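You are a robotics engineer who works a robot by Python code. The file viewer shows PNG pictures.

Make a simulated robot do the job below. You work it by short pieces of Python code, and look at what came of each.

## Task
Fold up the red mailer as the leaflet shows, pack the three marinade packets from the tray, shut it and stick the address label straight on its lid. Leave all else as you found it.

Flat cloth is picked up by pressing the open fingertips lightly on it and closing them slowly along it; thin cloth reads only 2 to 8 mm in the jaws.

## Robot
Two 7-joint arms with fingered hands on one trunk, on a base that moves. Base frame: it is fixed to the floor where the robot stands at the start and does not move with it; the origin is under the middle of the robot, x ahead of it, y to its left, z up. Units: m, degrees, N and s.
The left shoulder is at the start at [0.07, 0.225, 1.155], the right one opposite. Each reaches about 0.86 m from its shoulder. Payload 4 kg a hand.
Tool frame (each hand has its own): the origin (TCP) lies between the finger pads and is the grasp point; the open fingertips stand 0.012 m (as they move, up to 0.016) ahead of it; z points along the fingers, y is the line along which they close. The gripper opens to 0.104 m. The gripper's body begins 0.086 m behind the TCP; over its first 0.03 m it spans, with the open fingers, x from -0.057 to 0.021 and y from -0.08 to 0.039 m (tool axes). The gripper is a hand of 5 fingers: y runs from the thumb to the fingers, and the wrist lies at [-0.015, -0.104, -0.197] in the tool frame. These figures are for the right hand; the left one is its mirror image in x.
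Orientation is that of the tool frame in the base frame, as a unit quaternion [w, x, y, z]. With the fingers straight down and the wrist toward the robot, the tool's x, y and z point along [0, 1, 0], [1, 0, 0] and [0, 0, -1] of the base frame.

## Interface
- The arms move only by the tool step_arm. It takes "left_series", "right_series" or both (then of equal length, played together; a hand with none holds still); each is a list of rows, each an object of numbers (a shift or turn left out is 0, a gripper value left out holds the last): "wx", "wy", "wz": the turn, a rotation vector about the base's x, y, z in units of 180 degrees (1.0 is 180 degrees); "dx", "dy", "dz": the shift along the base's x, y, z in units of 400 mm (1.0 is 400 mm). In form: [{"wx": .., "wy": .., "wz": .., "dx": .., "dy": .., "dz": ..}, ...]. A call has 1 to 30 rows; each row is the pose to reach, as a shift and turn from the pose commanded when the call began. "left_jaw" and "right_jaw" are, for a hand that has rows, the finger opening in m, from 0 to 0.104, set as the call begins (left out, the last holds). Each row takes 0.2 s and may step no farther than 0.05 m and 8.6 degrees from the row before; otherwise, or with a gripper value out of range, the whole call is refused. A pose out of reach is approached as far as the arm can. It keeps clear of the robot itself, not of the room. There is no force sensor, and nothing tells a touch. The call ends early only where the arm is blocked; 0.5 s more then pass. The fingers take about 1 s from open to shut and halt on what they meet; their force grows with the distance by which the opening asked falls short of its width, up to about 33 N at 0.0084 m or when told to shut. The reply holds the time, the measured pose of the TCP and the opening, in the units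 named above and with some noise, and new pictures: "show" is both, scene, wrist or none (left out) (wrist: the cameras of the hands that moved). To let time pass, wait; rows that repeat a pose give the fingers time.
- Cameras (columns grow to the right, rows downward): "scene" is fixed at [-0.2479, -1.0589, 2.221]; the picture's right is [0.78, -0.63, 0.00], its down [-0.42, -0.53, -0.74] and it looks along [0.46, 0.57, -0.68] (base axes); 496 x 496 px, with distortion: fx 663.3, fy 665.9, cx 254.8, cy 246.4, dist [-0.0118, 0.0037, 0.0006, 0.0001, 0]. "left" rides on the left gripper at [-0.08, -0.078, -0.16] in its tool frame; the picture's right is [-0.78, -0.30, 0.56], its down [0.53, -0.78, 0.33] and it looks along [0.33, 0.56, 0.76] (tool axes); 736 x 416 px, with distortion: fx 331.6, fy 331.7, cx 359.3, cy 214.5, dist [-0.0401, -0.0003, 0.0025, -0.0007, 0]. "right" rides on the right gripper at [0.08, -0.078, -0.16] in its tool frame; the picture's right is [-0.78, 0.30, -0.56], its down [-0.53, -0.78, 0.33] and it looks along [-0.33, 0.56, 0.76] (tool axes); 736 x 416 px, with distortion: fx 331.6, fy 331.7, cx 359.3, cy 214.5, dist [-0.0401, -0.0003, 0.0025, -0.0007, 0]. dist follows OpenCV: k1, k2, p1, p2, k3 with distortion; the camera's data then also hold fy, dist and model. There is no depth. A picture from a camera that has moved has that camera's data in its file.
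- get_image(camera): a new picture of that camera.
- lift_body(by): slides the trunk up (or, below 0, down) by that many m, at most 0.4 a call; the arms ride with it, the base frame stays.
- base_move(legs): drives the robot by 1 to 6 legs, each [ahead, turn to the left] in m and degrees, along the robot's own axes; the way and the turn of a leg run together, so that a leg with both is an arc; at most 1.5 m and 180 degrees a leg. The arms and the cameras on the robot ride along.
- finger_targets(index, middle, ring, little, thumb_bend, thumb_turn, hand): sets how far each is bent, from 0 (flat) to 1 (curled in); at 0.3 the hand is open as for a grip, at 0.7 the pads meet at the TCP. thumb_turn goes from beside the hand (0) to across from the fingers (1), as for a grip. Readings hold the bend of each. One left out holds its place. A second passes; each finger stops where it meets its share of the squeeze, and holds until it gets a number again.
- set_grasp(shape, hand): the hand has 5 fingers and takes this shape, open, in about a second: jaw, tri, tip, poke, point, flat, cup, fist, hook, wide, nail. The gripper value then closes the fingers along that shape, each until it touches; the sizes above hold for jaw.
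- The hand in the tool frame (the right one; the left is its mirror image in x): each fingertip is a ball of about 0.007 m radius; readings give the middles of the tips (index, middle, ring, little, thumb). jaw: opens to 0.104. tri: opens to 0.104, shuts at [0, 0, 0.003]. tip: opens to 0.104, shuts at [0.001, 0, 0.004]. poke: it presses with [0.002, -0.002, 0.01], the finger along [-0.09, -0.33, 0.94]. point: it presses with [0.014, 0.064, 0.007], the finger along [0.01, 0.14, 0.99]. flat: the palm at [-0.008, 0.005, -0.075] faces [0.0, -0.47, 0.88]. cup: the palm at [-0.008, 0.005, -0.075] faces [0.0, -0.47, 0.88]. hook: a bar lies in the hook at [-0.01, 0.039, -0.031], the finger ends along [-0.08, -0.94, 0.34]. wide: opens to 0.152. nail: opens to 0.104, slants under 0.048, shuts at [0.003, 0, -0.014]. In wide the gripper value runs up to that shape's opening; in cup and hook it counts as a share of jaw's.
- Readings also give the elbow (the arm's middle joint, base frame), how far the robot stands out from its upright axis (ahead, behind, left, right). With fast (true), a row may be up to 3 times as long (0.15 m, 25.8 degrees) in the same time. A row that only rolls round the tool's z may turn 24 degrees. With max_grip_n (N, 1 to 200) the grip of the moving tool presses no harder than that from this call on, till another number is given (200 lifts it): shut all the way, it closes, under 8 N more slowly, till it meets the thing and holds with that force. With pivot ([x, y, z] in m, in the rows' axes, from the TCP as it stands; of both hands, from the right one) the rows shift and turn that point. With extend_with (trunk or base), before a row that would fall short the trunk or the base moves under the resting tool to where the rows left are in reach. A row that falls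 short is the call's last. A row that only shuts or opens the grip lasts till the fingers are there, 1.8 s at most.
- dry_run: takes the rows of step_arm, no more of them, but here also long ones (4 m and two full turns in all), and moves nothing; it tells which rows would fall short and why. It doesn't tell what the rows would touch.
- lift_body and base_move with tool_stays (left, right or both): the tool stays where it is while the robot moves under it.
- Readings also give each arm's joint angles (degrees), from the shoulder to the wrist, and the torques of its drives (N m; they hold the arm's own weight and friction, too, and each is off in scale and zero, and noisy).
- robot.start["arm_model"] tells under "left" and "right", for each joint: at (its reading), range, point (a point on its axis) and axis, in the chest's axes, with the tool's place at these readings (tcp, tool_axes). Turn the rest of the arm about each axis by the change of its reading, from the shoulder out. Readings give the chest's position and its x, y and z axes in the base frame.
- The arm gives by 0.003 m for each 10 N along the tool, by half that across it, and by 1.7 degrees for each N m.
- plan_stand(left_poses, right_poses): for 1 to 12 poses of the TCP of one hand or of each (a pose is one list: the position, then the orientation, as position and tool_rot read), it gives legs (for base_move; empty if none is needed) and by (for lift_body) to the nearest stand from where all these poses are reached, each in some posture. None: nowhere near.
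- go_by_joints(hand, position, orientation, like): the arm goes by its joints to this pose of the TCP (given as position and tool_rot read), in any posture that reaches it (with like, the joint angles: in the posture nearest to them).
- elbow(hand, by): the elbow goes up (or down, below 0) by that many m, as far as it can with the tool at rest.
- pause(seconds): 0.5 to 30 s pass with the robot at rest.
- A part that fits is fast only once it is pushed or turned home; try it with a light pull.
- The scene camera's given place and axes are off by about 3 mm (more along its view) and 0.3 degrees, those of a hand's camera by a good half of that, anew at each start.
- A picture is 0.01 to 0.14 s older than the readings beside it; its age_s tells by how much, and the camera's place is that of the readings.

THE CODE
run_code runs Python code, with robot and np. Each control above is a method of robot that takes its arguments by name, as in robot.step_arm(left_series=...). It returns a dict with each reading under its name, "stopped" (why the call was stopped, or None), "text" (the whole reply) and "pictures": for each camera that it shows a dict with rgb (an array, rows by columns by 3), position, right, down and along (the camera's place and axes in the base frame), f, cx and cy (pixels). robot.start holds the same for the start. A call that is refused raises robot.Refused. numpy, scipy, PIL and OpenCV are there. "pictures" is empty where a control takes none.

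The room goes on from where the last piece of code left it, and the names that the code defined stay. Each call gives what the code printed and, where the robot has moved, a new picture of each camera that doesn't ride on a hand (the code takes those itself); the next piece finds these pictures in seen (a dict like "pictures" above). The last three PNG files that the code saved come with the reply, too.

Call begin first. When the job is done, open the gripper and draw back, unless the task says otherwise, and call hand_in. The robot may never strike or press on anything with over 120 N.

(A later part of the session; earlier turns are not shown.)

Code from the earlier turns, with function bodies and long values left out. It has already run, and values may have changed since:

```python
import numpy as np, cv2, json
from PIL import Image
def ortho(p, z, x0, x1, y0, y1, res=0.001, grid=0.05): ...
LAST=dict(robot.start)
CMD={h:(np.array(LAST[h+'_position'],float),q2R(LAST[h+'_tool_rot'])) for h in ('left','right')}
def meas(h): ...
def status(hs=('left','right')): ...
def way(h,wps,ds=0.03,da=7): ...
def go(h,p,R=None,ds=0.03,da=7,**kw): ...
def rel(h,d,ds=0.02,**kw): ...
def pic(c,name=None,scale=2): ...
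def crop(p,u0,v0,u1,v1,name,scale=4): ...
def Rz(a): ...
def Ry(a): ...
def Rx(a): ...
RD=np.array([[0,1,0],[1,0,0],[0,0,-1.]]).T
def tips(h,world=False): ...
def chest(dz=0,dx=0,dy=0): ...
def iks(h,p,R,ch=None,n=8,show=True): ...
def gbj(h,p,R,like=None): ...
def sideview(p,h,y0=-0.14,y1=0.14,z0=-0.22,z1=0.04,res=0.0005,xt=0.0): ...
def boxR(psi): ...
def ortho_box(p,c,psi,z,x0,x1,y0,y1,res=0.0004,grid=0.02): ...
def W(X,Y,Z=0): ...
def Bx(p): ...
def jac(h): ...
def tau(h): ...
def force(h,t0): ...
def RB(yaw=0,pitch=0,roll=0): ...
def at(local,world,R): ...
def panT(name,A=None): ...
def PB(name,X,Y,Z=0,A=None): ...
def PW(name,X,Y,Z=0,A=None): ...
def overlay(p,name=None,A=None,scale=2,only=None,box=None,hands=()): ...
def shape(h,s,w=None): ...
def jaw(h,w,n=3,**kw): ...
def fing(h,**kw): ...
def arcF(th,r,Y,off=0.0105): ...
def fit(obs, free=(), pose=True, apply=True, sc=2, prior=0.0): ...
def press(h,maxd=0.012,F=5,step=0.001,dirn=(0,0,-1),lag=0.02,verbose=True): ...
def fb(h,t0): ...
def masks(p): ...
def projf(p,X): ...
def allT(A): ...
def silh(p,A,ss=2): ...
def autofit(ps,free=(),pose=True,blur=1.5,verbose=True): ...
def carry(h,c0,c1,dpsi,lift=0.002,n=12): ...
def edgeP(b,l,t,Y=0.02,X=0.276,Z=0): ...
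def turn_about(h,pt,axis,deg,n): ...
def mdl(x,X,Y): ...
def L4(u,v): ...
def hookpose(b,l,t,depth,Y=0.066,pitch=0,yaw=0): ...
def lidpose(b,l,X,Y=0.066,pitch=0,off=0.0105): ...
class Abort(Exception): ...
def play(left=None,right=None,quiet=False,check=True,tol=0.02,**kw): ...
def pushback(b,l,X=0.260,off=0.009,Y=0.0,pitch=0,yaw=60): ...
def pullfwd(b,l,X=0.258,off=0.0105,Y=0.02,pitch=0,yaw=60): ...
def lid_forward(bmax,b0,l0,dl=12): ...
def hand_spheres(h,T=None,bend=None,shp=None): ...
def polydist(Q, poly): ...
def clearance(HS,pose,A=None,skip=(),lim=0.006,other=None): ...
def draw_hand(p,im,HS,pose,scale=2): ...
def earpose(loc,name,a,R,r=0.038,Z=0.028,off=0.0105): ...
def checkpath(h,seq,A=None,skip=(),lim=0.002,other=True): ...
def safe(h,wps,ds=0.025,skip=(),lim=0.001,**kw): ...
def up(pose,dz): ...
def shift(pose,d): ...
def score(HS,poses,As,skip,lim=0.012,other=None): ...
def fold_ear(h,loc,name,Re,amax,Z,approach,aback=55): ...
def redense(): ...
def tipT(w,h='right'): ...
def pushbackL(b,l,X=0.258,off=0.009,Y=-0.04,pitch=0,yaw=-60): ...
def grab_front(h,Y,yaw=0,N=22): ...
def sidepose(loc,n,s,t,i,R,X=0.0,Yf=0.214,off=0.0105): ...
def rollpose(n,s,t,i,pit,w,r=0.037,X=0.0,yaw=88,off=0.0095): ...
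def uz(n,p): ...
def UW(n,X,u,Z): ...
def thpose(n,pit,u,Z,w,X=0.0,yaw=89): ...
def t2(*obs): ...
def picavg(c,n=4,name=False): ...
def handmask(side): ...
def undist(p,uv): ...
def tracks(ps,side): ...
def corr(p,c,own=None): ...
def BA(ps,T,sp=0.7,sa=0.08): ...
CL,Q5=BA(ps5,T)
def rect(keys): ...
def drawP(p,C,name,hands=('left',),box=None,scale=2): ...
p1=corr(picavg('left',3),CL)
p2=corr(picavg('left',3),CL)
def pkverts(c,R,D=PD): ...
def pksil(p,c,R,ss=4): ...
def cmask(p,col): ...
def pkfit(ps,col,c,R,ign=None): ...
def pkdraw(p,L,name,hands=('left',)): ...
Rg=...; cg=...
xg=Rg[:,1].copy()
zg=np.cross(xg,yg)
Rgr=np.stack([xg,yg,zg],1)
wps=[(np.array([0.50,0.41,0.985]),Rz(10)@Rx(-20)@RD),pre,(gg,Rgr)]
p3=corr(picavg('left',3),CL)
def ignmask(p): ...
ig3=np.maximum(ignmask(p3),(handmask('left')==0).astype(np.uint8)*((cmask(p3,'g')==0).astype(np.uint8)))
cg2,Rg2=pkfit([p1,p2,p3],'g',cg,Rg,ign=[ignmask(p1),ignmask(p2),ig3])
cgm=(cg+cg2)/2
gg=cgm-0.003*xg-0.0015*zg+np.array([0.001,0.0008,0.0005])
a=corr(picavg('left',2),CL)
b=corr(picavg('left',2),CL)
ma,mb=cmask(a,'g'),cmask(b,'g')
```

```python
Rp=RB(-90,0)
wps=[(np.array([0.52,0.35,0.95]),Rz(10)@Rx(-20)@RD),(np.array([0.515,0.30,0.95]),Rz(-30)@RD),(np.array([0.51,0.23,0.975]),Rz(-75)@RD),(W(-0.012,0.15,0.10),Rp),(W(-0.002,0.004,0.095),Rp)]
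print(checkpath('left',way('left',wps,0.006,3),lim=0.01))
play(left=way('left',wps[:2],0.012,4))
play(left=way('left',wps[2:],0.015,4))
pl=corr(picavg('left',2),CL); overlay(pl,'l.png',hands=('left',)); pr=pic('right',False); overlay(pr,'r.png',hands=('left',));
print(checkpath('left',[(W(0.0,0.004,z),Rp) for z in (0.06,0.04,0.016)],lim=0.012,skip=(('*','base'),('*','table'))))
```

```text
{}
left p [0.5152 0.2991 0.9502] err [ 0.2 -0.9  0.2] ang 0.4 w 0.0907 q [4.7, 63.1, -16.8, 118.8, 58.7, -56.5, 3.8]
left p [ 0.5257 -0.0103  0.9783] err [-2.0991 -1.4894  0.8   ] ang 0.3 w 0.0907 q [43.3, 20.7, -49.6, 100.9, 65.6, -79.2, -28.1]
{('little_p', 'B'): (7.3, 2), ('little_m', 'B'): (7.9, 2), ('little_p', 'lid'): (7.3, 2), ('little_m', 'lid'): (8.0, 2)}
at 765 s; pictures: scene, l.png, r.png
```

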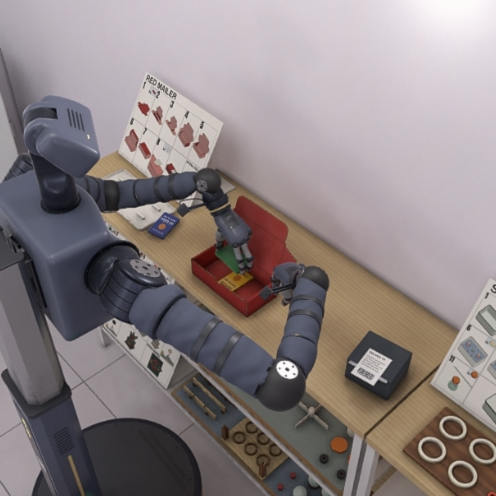

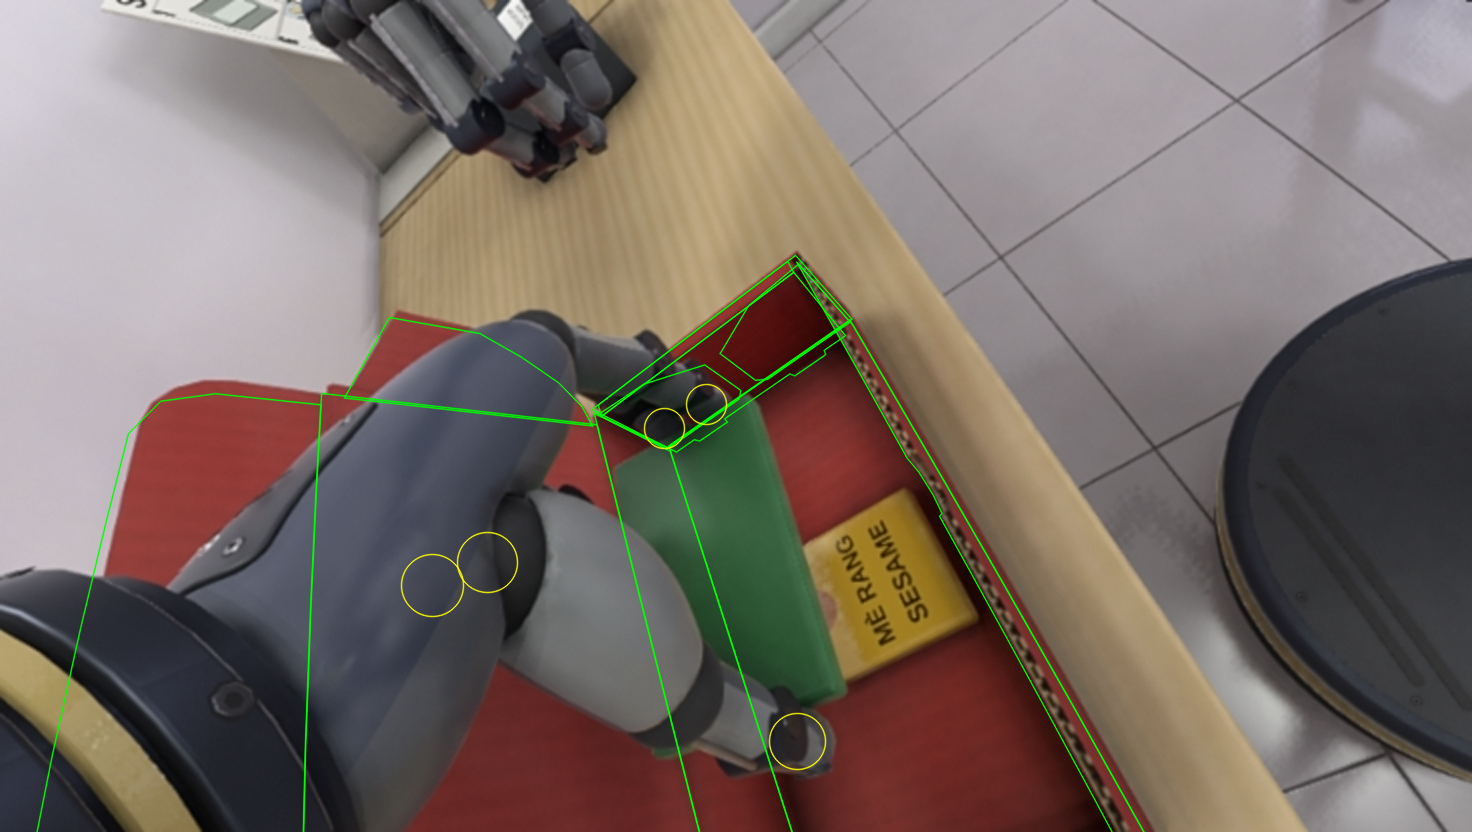

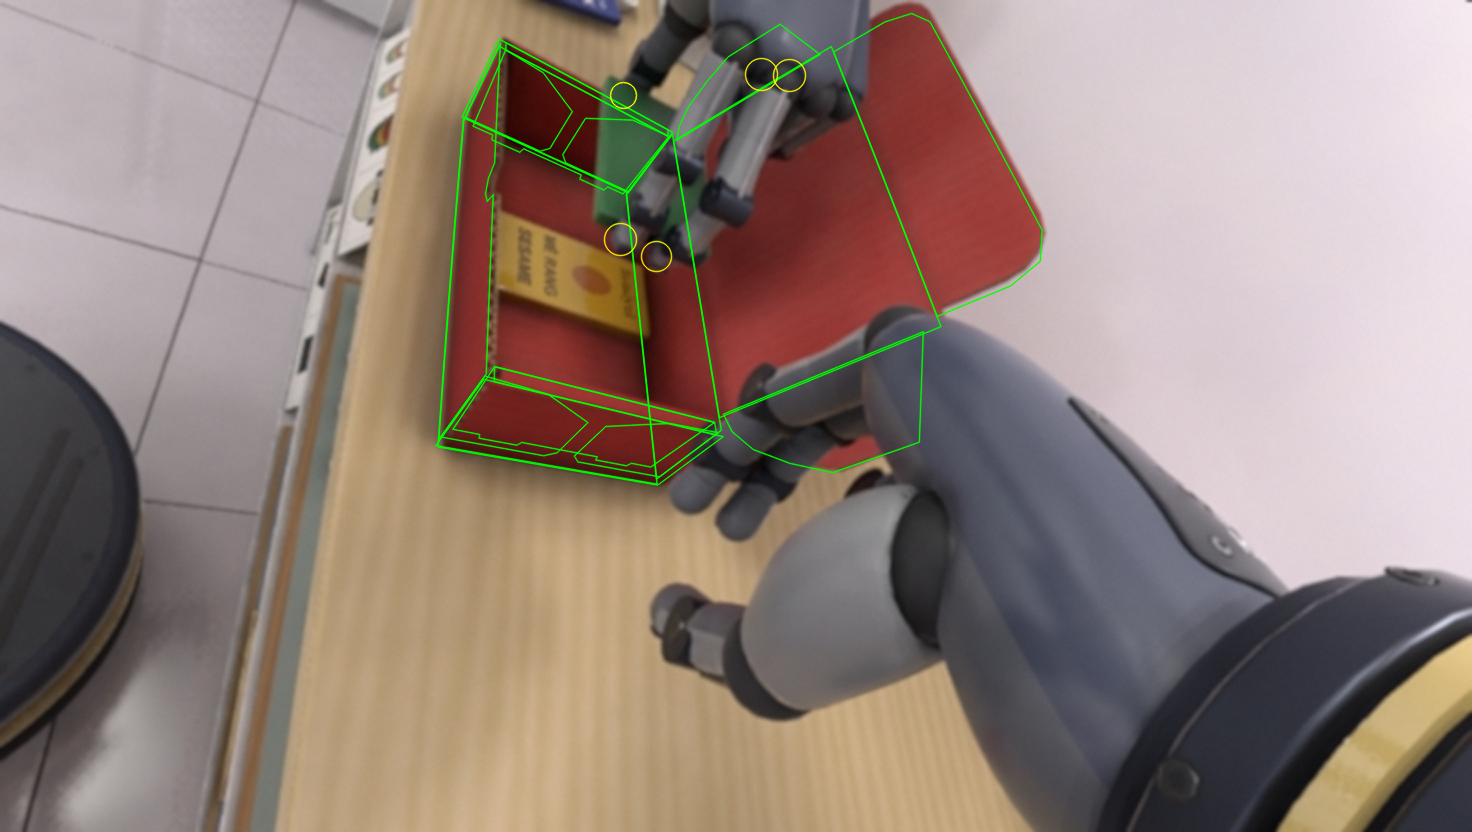

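```python
go('left',W(0.001,0.004,0.035),Rp,ds=0.015,quiet=True)
go('left',W(0.001,0.004,0.0165),Rp,ds=0.005)
print(Bx(meas('left')[0]))
pr=pic('right',False); crop(pr,200,20,420,240,'r.png',4)
jaw('left',0.104,n=2)
go('left',W(-0.002,0.004,0.10),Rp,ds=0.02)
pl=corr(picavg('left',2),CL); overlay(pl,'l.png',hands=('left',));
shape('left','nail',0.058); print(tips('left')); 
pl=pic('left',False); crop(pl,260,150,500,416,'n.png',3)
```

```text
left p [ 0.5277 -0.0093  0.8991] err [-3.0905 -0.717   0.1   ] ang 0.3 w 0.0903 q [37.5, 20.4, -52.2, 93.7, 62.7, -71.0, -35.9]
[-0.0021  0.0035  0.0166]
left p [ 0.5256 -0.0119  0.9823] err [-2.1991 -3.0894 -0.2   ] ang 0.3 w 0.1025 q [43.8, 20.6, -49.5, 101.4, 65.8, -79.7, -27.4]
[[-0.0007  0.0358 -0.0066]
 [ 0.0083 -0.0036 -0.0487]
 [ 0.0247 -0.0065 -0.0549]
 [ 0.036  -0.0081 -0.0623]
 [ 0.0002 -0.0372 -0.0075]]
at 773 s; pictures: scene, r.png, l.png, n.png
```

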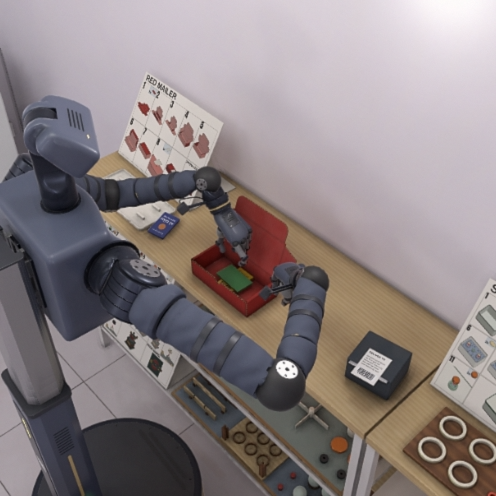

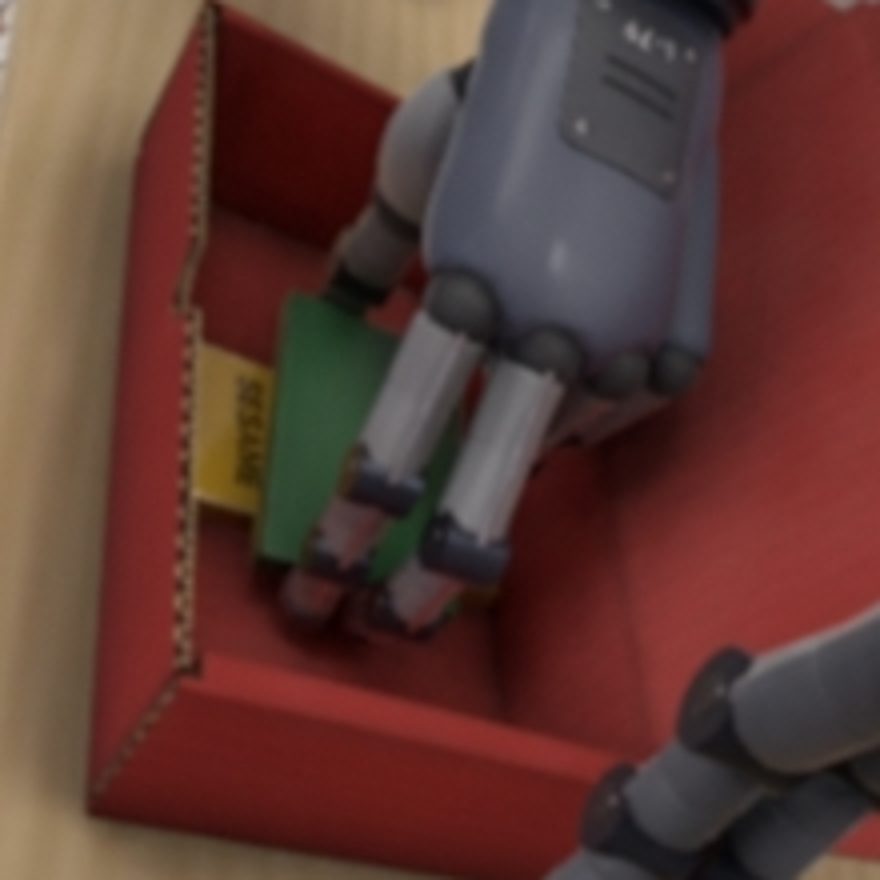

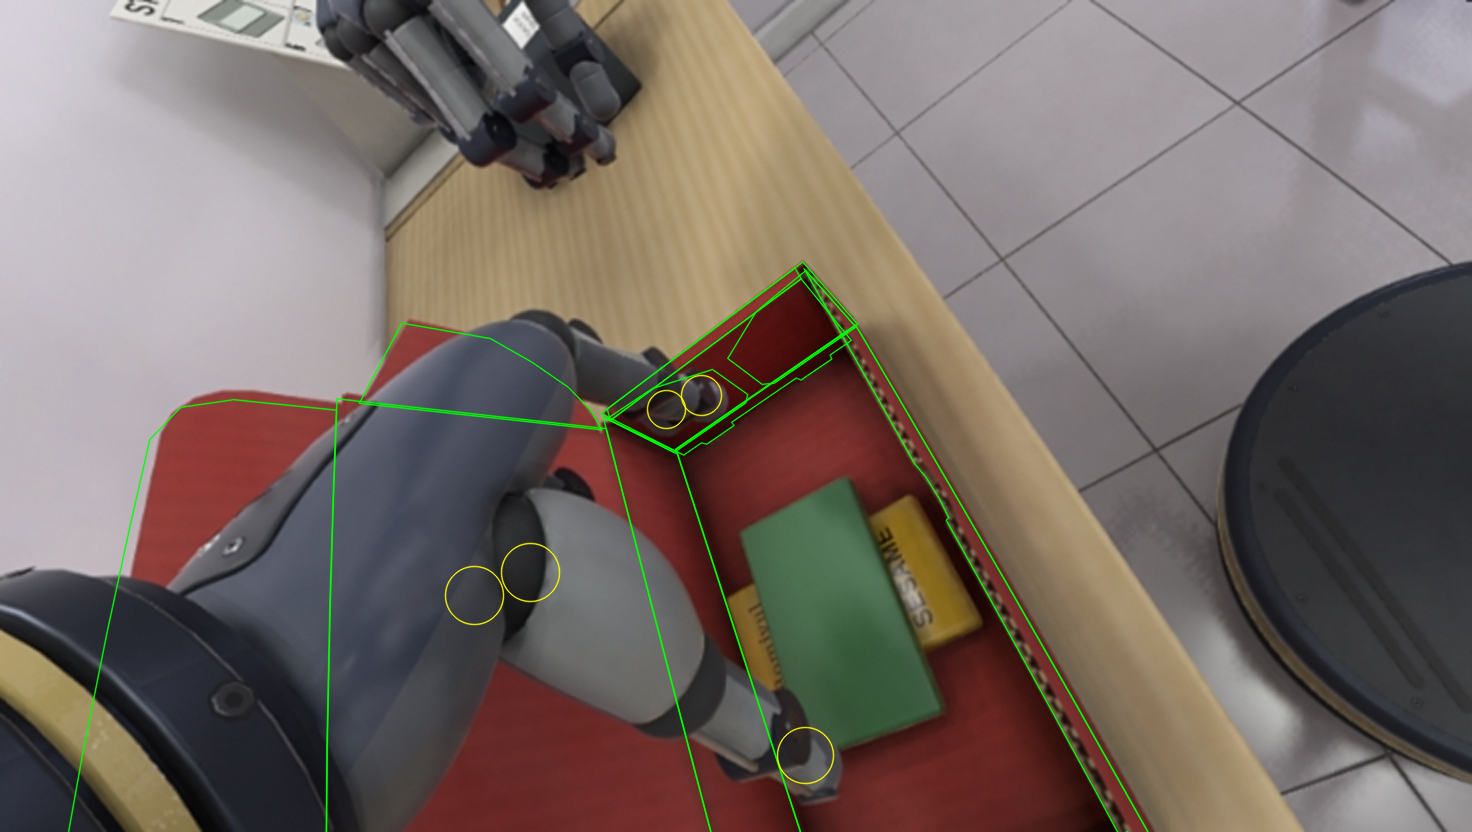

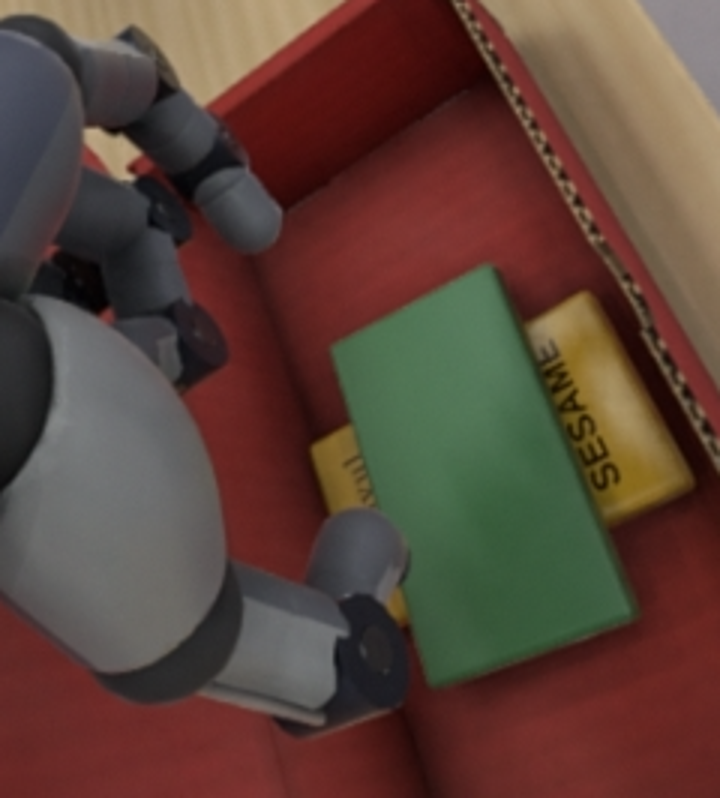

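```python
shape('left','tri',0.066)
safe('left',[(W(-0.015,0.15,0.11),RB(-80,0)),(np.array([0.50,0.34,0.98]),Rz(-75)@RD)],ds=0.03)
p1=corr(picavg('left',3),CL)
safe('left',[(np.array([0.50,0.37,0.96]),Rz(-10)@RD)],ds=0.03)
p2=corr(picavg('left',3),CL)
safe('left',[(np.array([0.51,0.34,0.95]),Rz(10)@Ry(-20)@Rx(-15)@RD)],ds=0.03)
p3=corr(picavg('left',3),CL)
cb,Rbl=pkfit([p1,p2,p3],'b',np.array([0.508,0.312,0.886]),Rz(21),ign=[(handmask('left')==0).astype(np.uint8)]*3)
for i,p in enumerate((p1,p2,p3)): pkdraw(p,[(cb,Rbl)],f'l{i}.png',())
print(np.round(pkverts(cb,Rbl),4))
```

```text
left p [0.4974 0.3384 0.9778] err [-2.6 -1.6 -2.2] ang 0.2 w 0.0684 q [16.4, 67.4, -19.6, 102.6, 100.1, -72.5, -60.3]
left p [0.5    0.3687 0.9602] err [ 0.  -1.3  0.2] ang 0.2 w 0.0684 q [-14.0, 78.8, -5.8, 121.5, 51.0, -45.6, 31.8]
left p [0.5058 0.3402 0.9501] err [-4.2  0.2  0.1] ang 0.1 w 0.0684 q [-29.6, 50.2, 8.0, 126.1, 20.0, -36.1, 48.4]
c [0.5103 0.3129 0.889 ] axes [[ 0.919  0.394  0.028]
 [-0.394  0.906  0.155]
 [ 0.036 -0.154  0.987]] res 387.1
[[0.4776 0.2712 0.8791]
 [0.478  0.2698 0.888 ]
 [0.4568 0.3192 0.8873]
 [0.4571 0.3178 0.8962]
 [0.5635 0.308  0.8817]
 [0.5638 0.3066 0.8906]
 [0.5427 0.356  0.89  ]
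 [0.543  0.3547 0.8988]]
at 782 s; pictures: scene, l0.png, l1.png, l2.png
```

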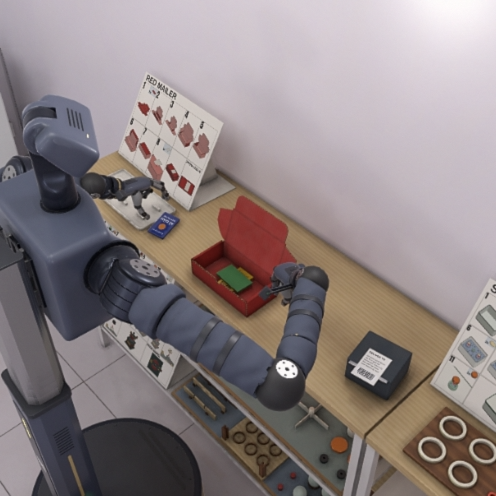

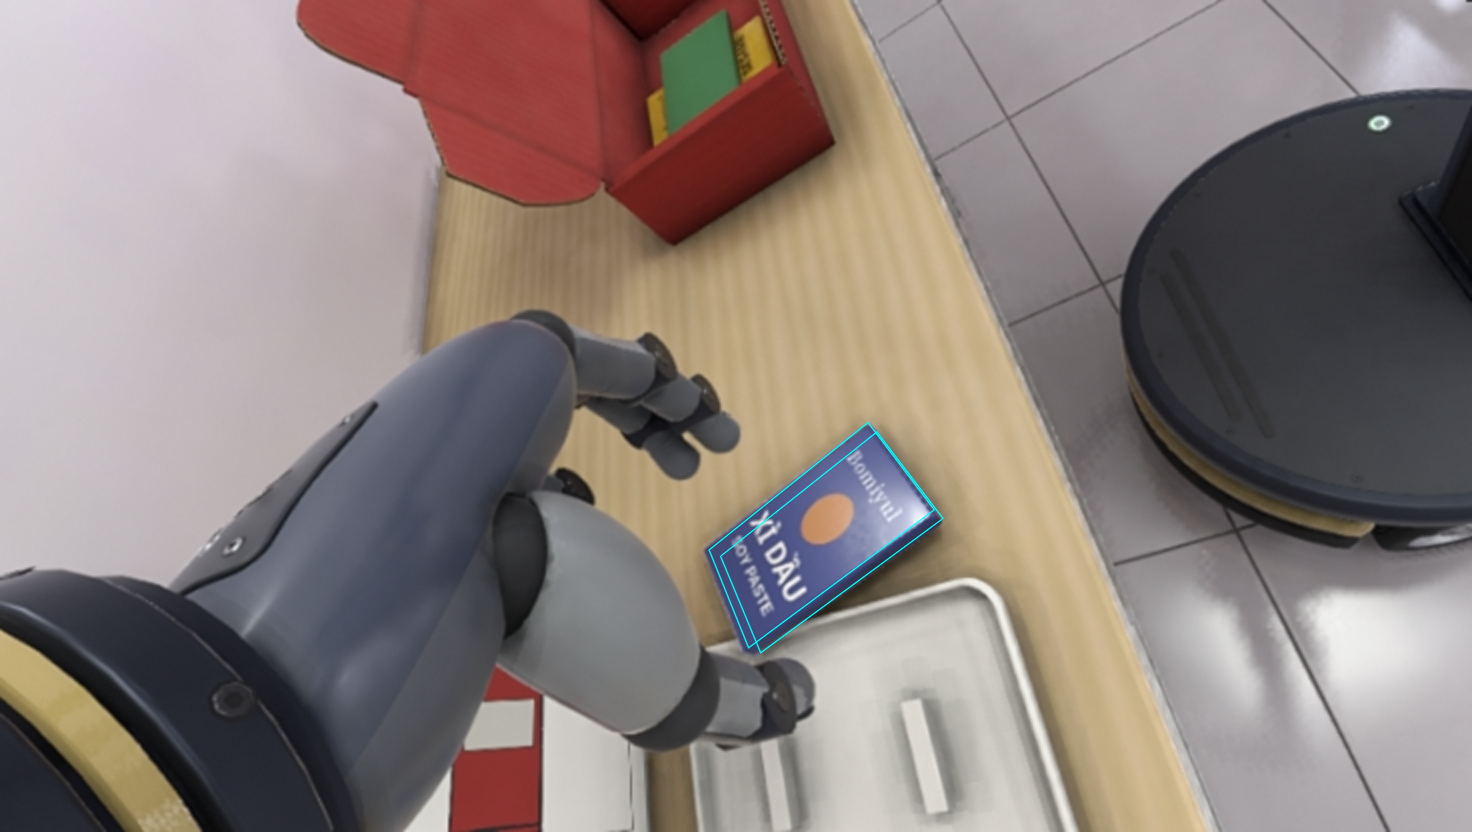

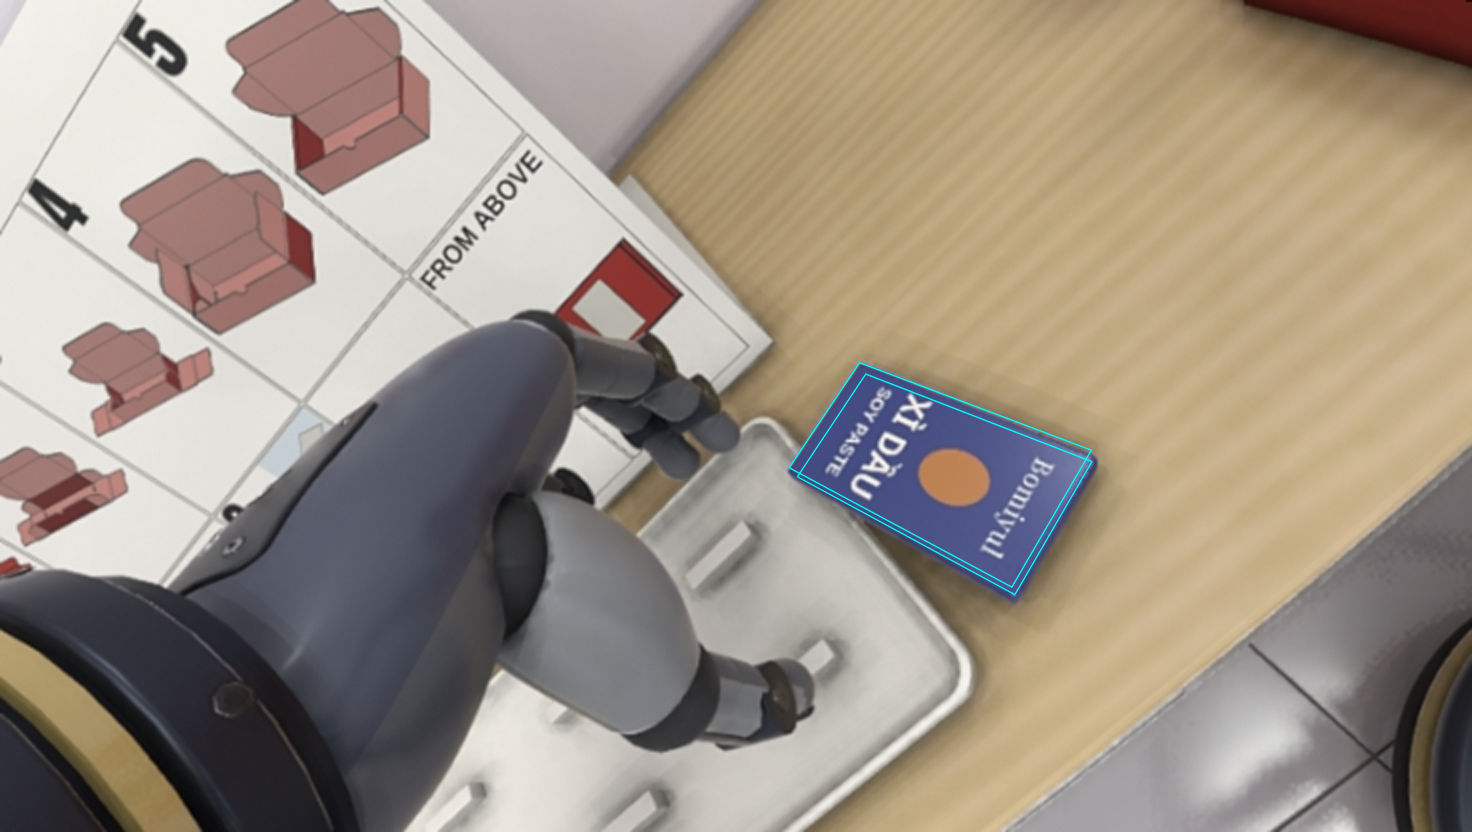

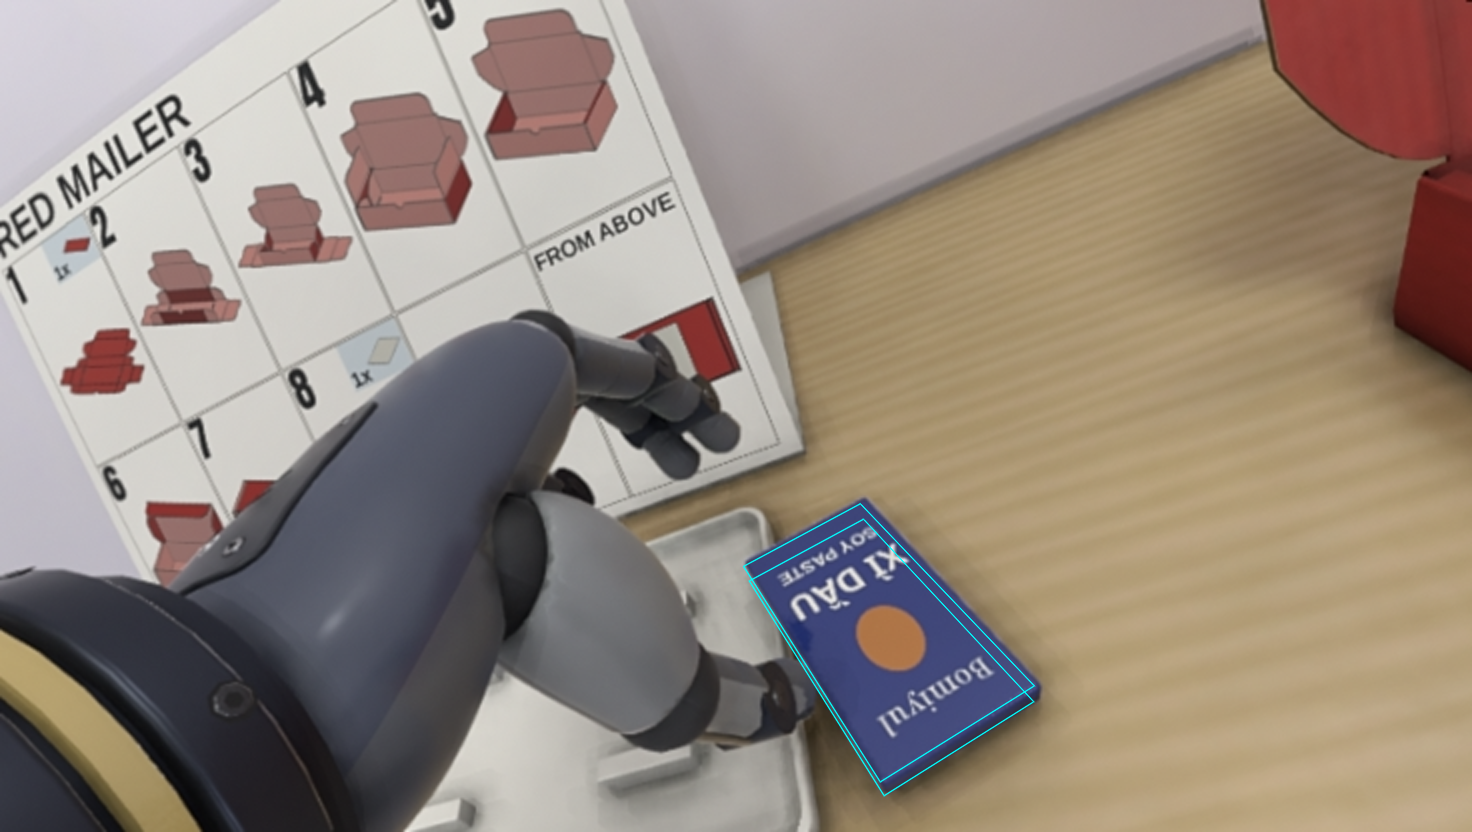

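```python
def dotc(p,u,v):
    h=cv2.cvtColor(np.ascontiguousarray(p['rgb']),cv2.COLOR_RGB2HSV); m=((h[...,0]<20)&(h[...,0]>3)&(h[...,1]>70)).astype(np.uint8)
    n,l,st,ce=cv2.connectedComponentsWithStats(m); k=l[int(v/2),int(u/2)]; return (p,(ce[k][0]+.5)*2-.5,(ce[k][1]+.5)*2-.5)
D=t2(dotc(p1,827,519),dotc(p2,953,477),dotc(p3,890,637)); print('dot',D)
Cb=[]
for o in ([(p1,868,425),(p2,1093,456),(p3,1037,685)],[(p1,935,510),(p2,1015,592),(p3,880,781)],[(p1,745,648),(p2,790,470),(p3,745,562)],[(p1,708,548),(p2,861,362),(p3,865,498)]):
    r=t2(*o); print(r); Cb.append(r[0])
Cb=np.array(Cb)
shape('left','tip',0.104); print(tips('left'))
Image.fromarray(np.hstack([ortho(p,0.894,0.43,0.60,0.25,0.38,res=0.00028,grid=0.02) for p in (p1,p2,p3)])).save('o.png')
```

```text
dot (array([0.5019, 0.3079, 0.8906]), array([1.3, 2.3, 1.3]))
(array([0.4783, 0.2697, 0.8851]), array([0.6, 1.6, 1.2]))
(array([0.4563, 0.318 , 0.8963]), array([0.4, 1.1, 0.8]))
(array([0.5438, 0.3545, 0.8985]), array([0.8, 1.8, 1.1]))
(array([0.5649, 0.3052, 0.8898]), array([0.4, 1.2, 1.6]))
[[-0.0013  0.0576  0.0011]
 [ 0.0085 -0.0037 -0.0474]
 [ 0.0249 -0.0063 -0.056 ]
 [ 0.036  -0.0081 -0.0623]
 [-0.0005 -0.0604  0.0007]]
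at 784 s; pictures: scene, o.png
```

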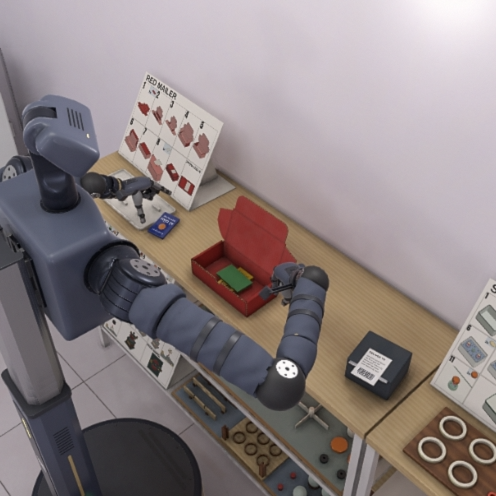

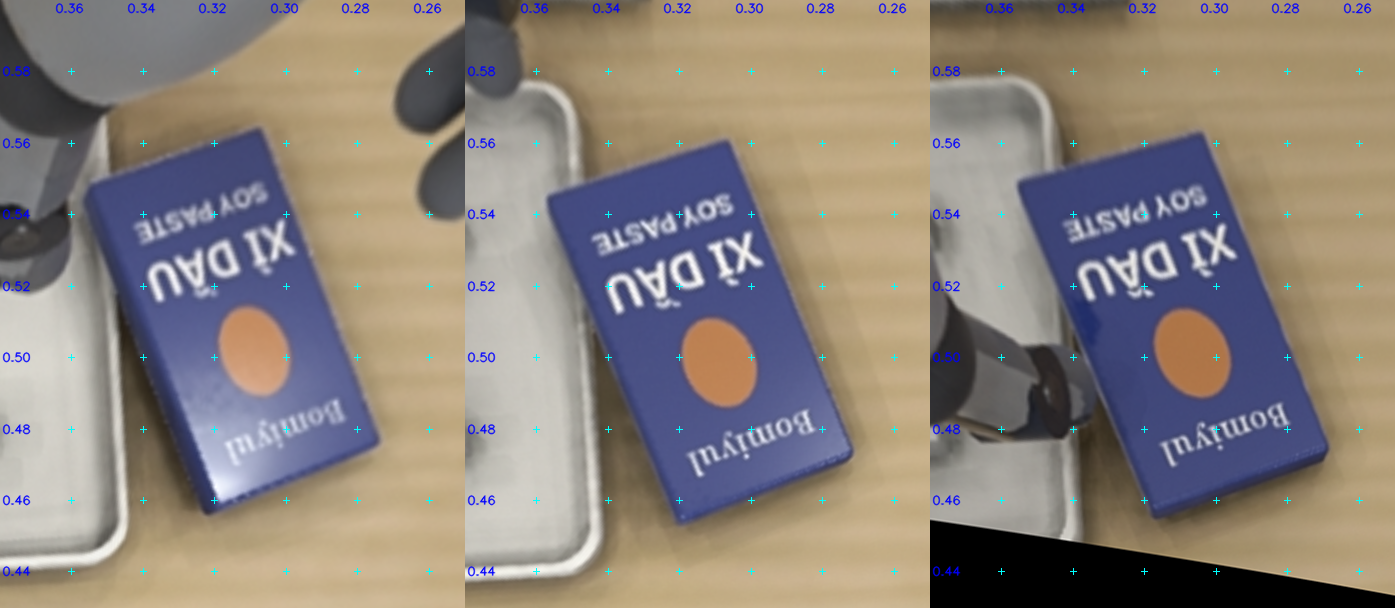

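```python
yb=22.5
Rb=Rz(yb)@Rx(10)@RD; xb,ybv,zb=Rb.T
cbm=np.array([0.5108,0.3125,0.8888])
gb=at(np.array([-0.0008,-0.0008,0.002]),cbm+0.004*xb,Rb)[0]
print(gb)
safe('left',[(gb+[0,0,0.045],Rb),(gb+[0,0,0.02],Rb)],ds=0.015)
e=meas('left')[0]-CMD['left'][0]
pl=corr(picavg('left',3),CL); Rbl=np.stack([ybv,xb,-zb],1); pkdraw(pl,[(cbm,Rbl)],'l0.png')
print(tips('left',True)[[0,4]], Rb.T@(meas('left')[0]-cbm))
```

```text
[0.5099 0.3169 0.8916]
left p [0.5088 0.3171 0.9122] err [-1.063   0.2475  0.5969] ang 0.3 w 0.104 q [5.2, 39.7, -21.8, 122.3, 4.2, -92.7, 50.1]
[[0.5624 0.3382 0.9109]
 [0.4531 0.2936 0.9114]] [ 0.009  -0.0001 -0.0222]
at 786 s; pictures: scene, l0.png
```

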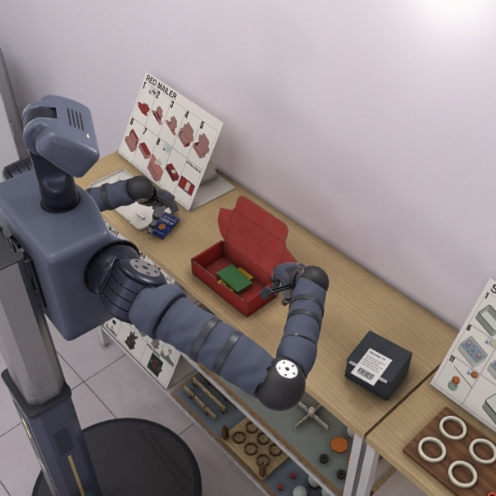

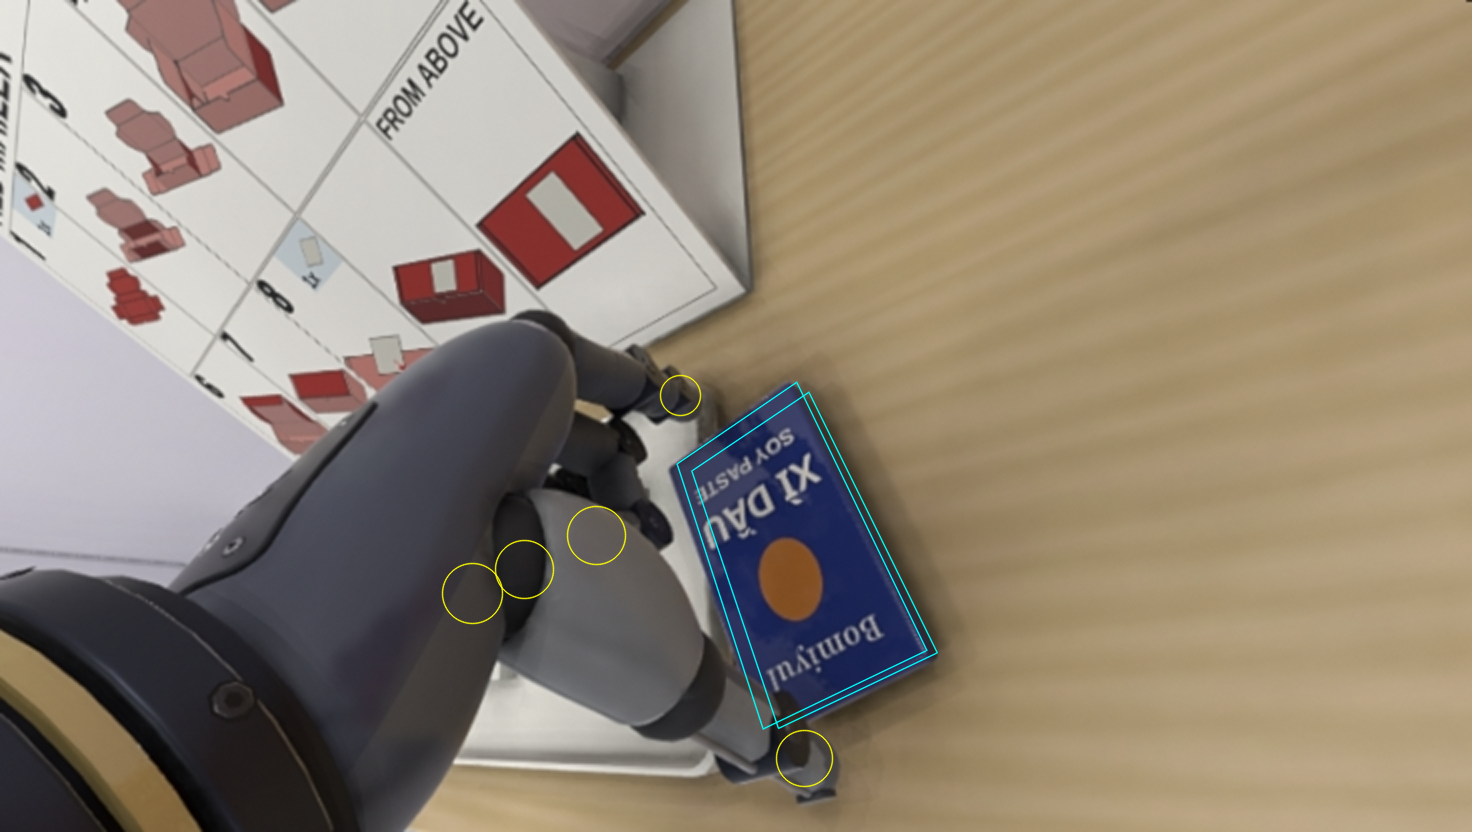

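```python
g2=gb+np.array([0.0005,0.0005,0])
go('left',g2+[0,0,0.004],Rb,ds=0.006); print(tips('left',True)[[0,4]])
go('left',g2+[0,0,0.0],Rb,ds=0.002); print(tips('left',True)[[0,4]])
go('left',g2+[0,0,-0.002],Rb,ds=0.002); print(tips('left',True)[[0,4]])
pkdraw(corr(pic('left',False),CL),[(cbm,Rbl)],'l0.png')
jaw('left',0.0,n=4,max_grip_n=8); status(['left']); print(tips('left',True)[[0,4]])
pkdraw(corr(pic('left',False),CL),[(cbm,Rbl)],'l1.png')
```

```text
left p [0.5109 0.317  0.8973] err [ 0.537  -0.3525  1.6969] ang 0.2 w 0.104 q [4.3, 39.0, -22.5, 120.1, 3.0, -90.1, 50.7]
[[0.5645 0.3381 0.8959]
 [0.4552 0.2935 0.8966]]
left p [0.5089 0.3179 0.8927] err [-1.463   0.5475  1.0969] ang 0.2 w 0.104 q [3.7, 39.2, -22.5, 119.9, 2.7, -89.3, 50.9]
[[0.5625 0.339  0.8913]
 [0.4532 0.2944 0.892 ]]
left p [0.5094 0.3171 0.8901] err [-0.963  -0.2525  0.4969] ang 0.2 w 0.104 q [3.7, 39.0, -22.6, 119.6, 2.5, -89.1, 50.9]
[[0.563  0.3382 0.8887]
 [0.4537 0.2936 0.8894]]
left p [0.5096 0.317  0.8919] err [-0.763  -0.3525  2.2969] ang 0.2 w 0.0979 q [3.8, 39.1, -22.6, 119.7, 2.5, -89.1, 50.9]
[[0.5595 0.3383 0.8885]
 [0.4545 0.295  0.8888]]
at 790 s; pictures: scene, l0.png, l1.png
```

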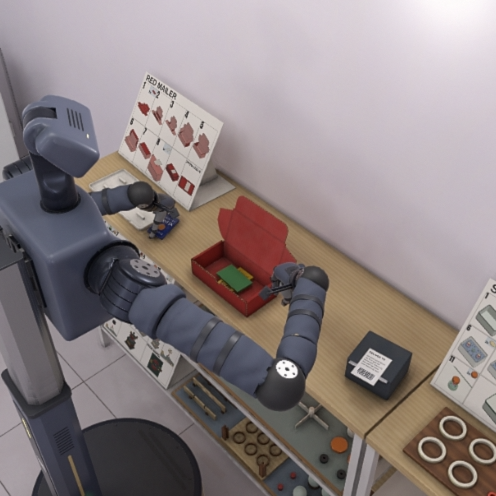

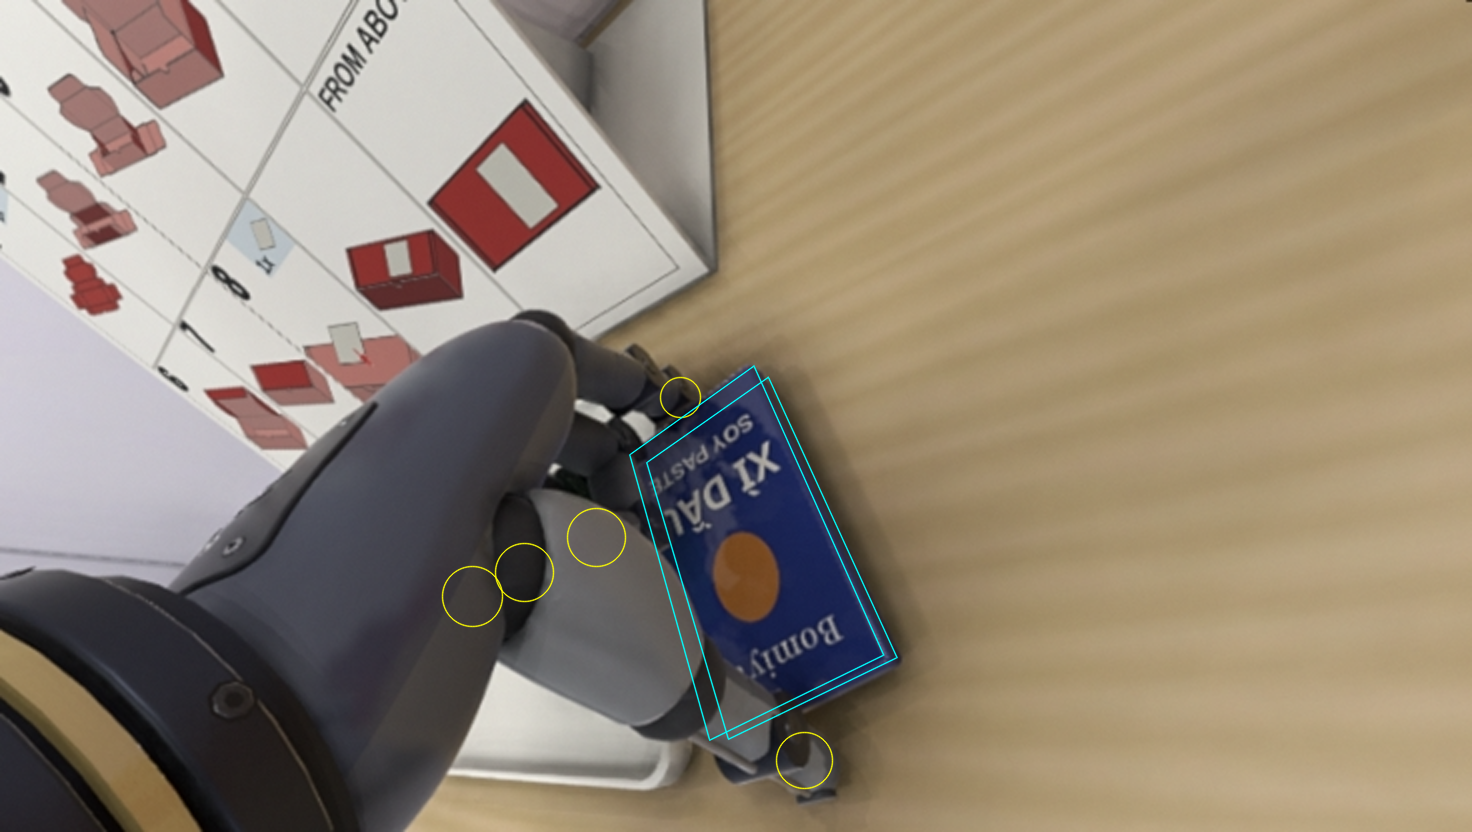

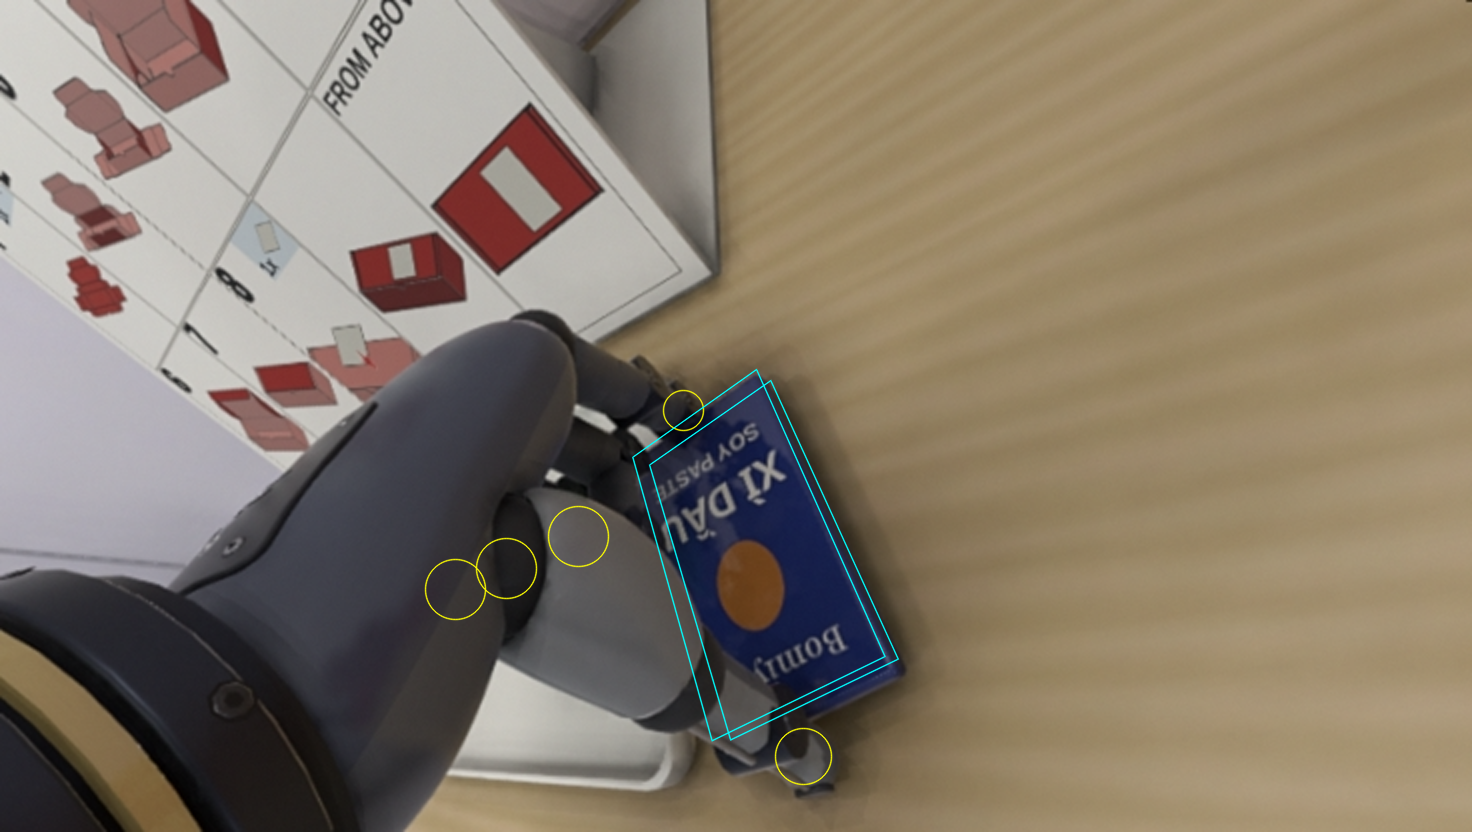

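```python
rel('left',[0,0,0.0015]); jaw('left',0.0,n=4,max_grip_n=9); status(['left']); print(tips('left',True)[[0,4]])
pkdraw(corr(pic('left',False),CL),[(cbm,Rbl)],'l1.png')
```

```text
left p [0.5094 0.3168 0.8922] err [-0.963  -0.5525  1.0969] ang 0.1 w 0.0978 q [3.9, 39.0, -22.6, 119.7, 2.6, -89.3, 50.8]
left p [0.5095 0.3167 0.8922] err [-0.863  -0.6525  1.0969] ang 0.1 w 0.0979 q [3.9, 39.0, -22.6, 119.7, 2.6, -89.4, 50.8]
[[0.5594 0.338  0.8887]
 [0.4554 0.2956 0.8905]]
at 791 s; pictures: scene, l1.png
```

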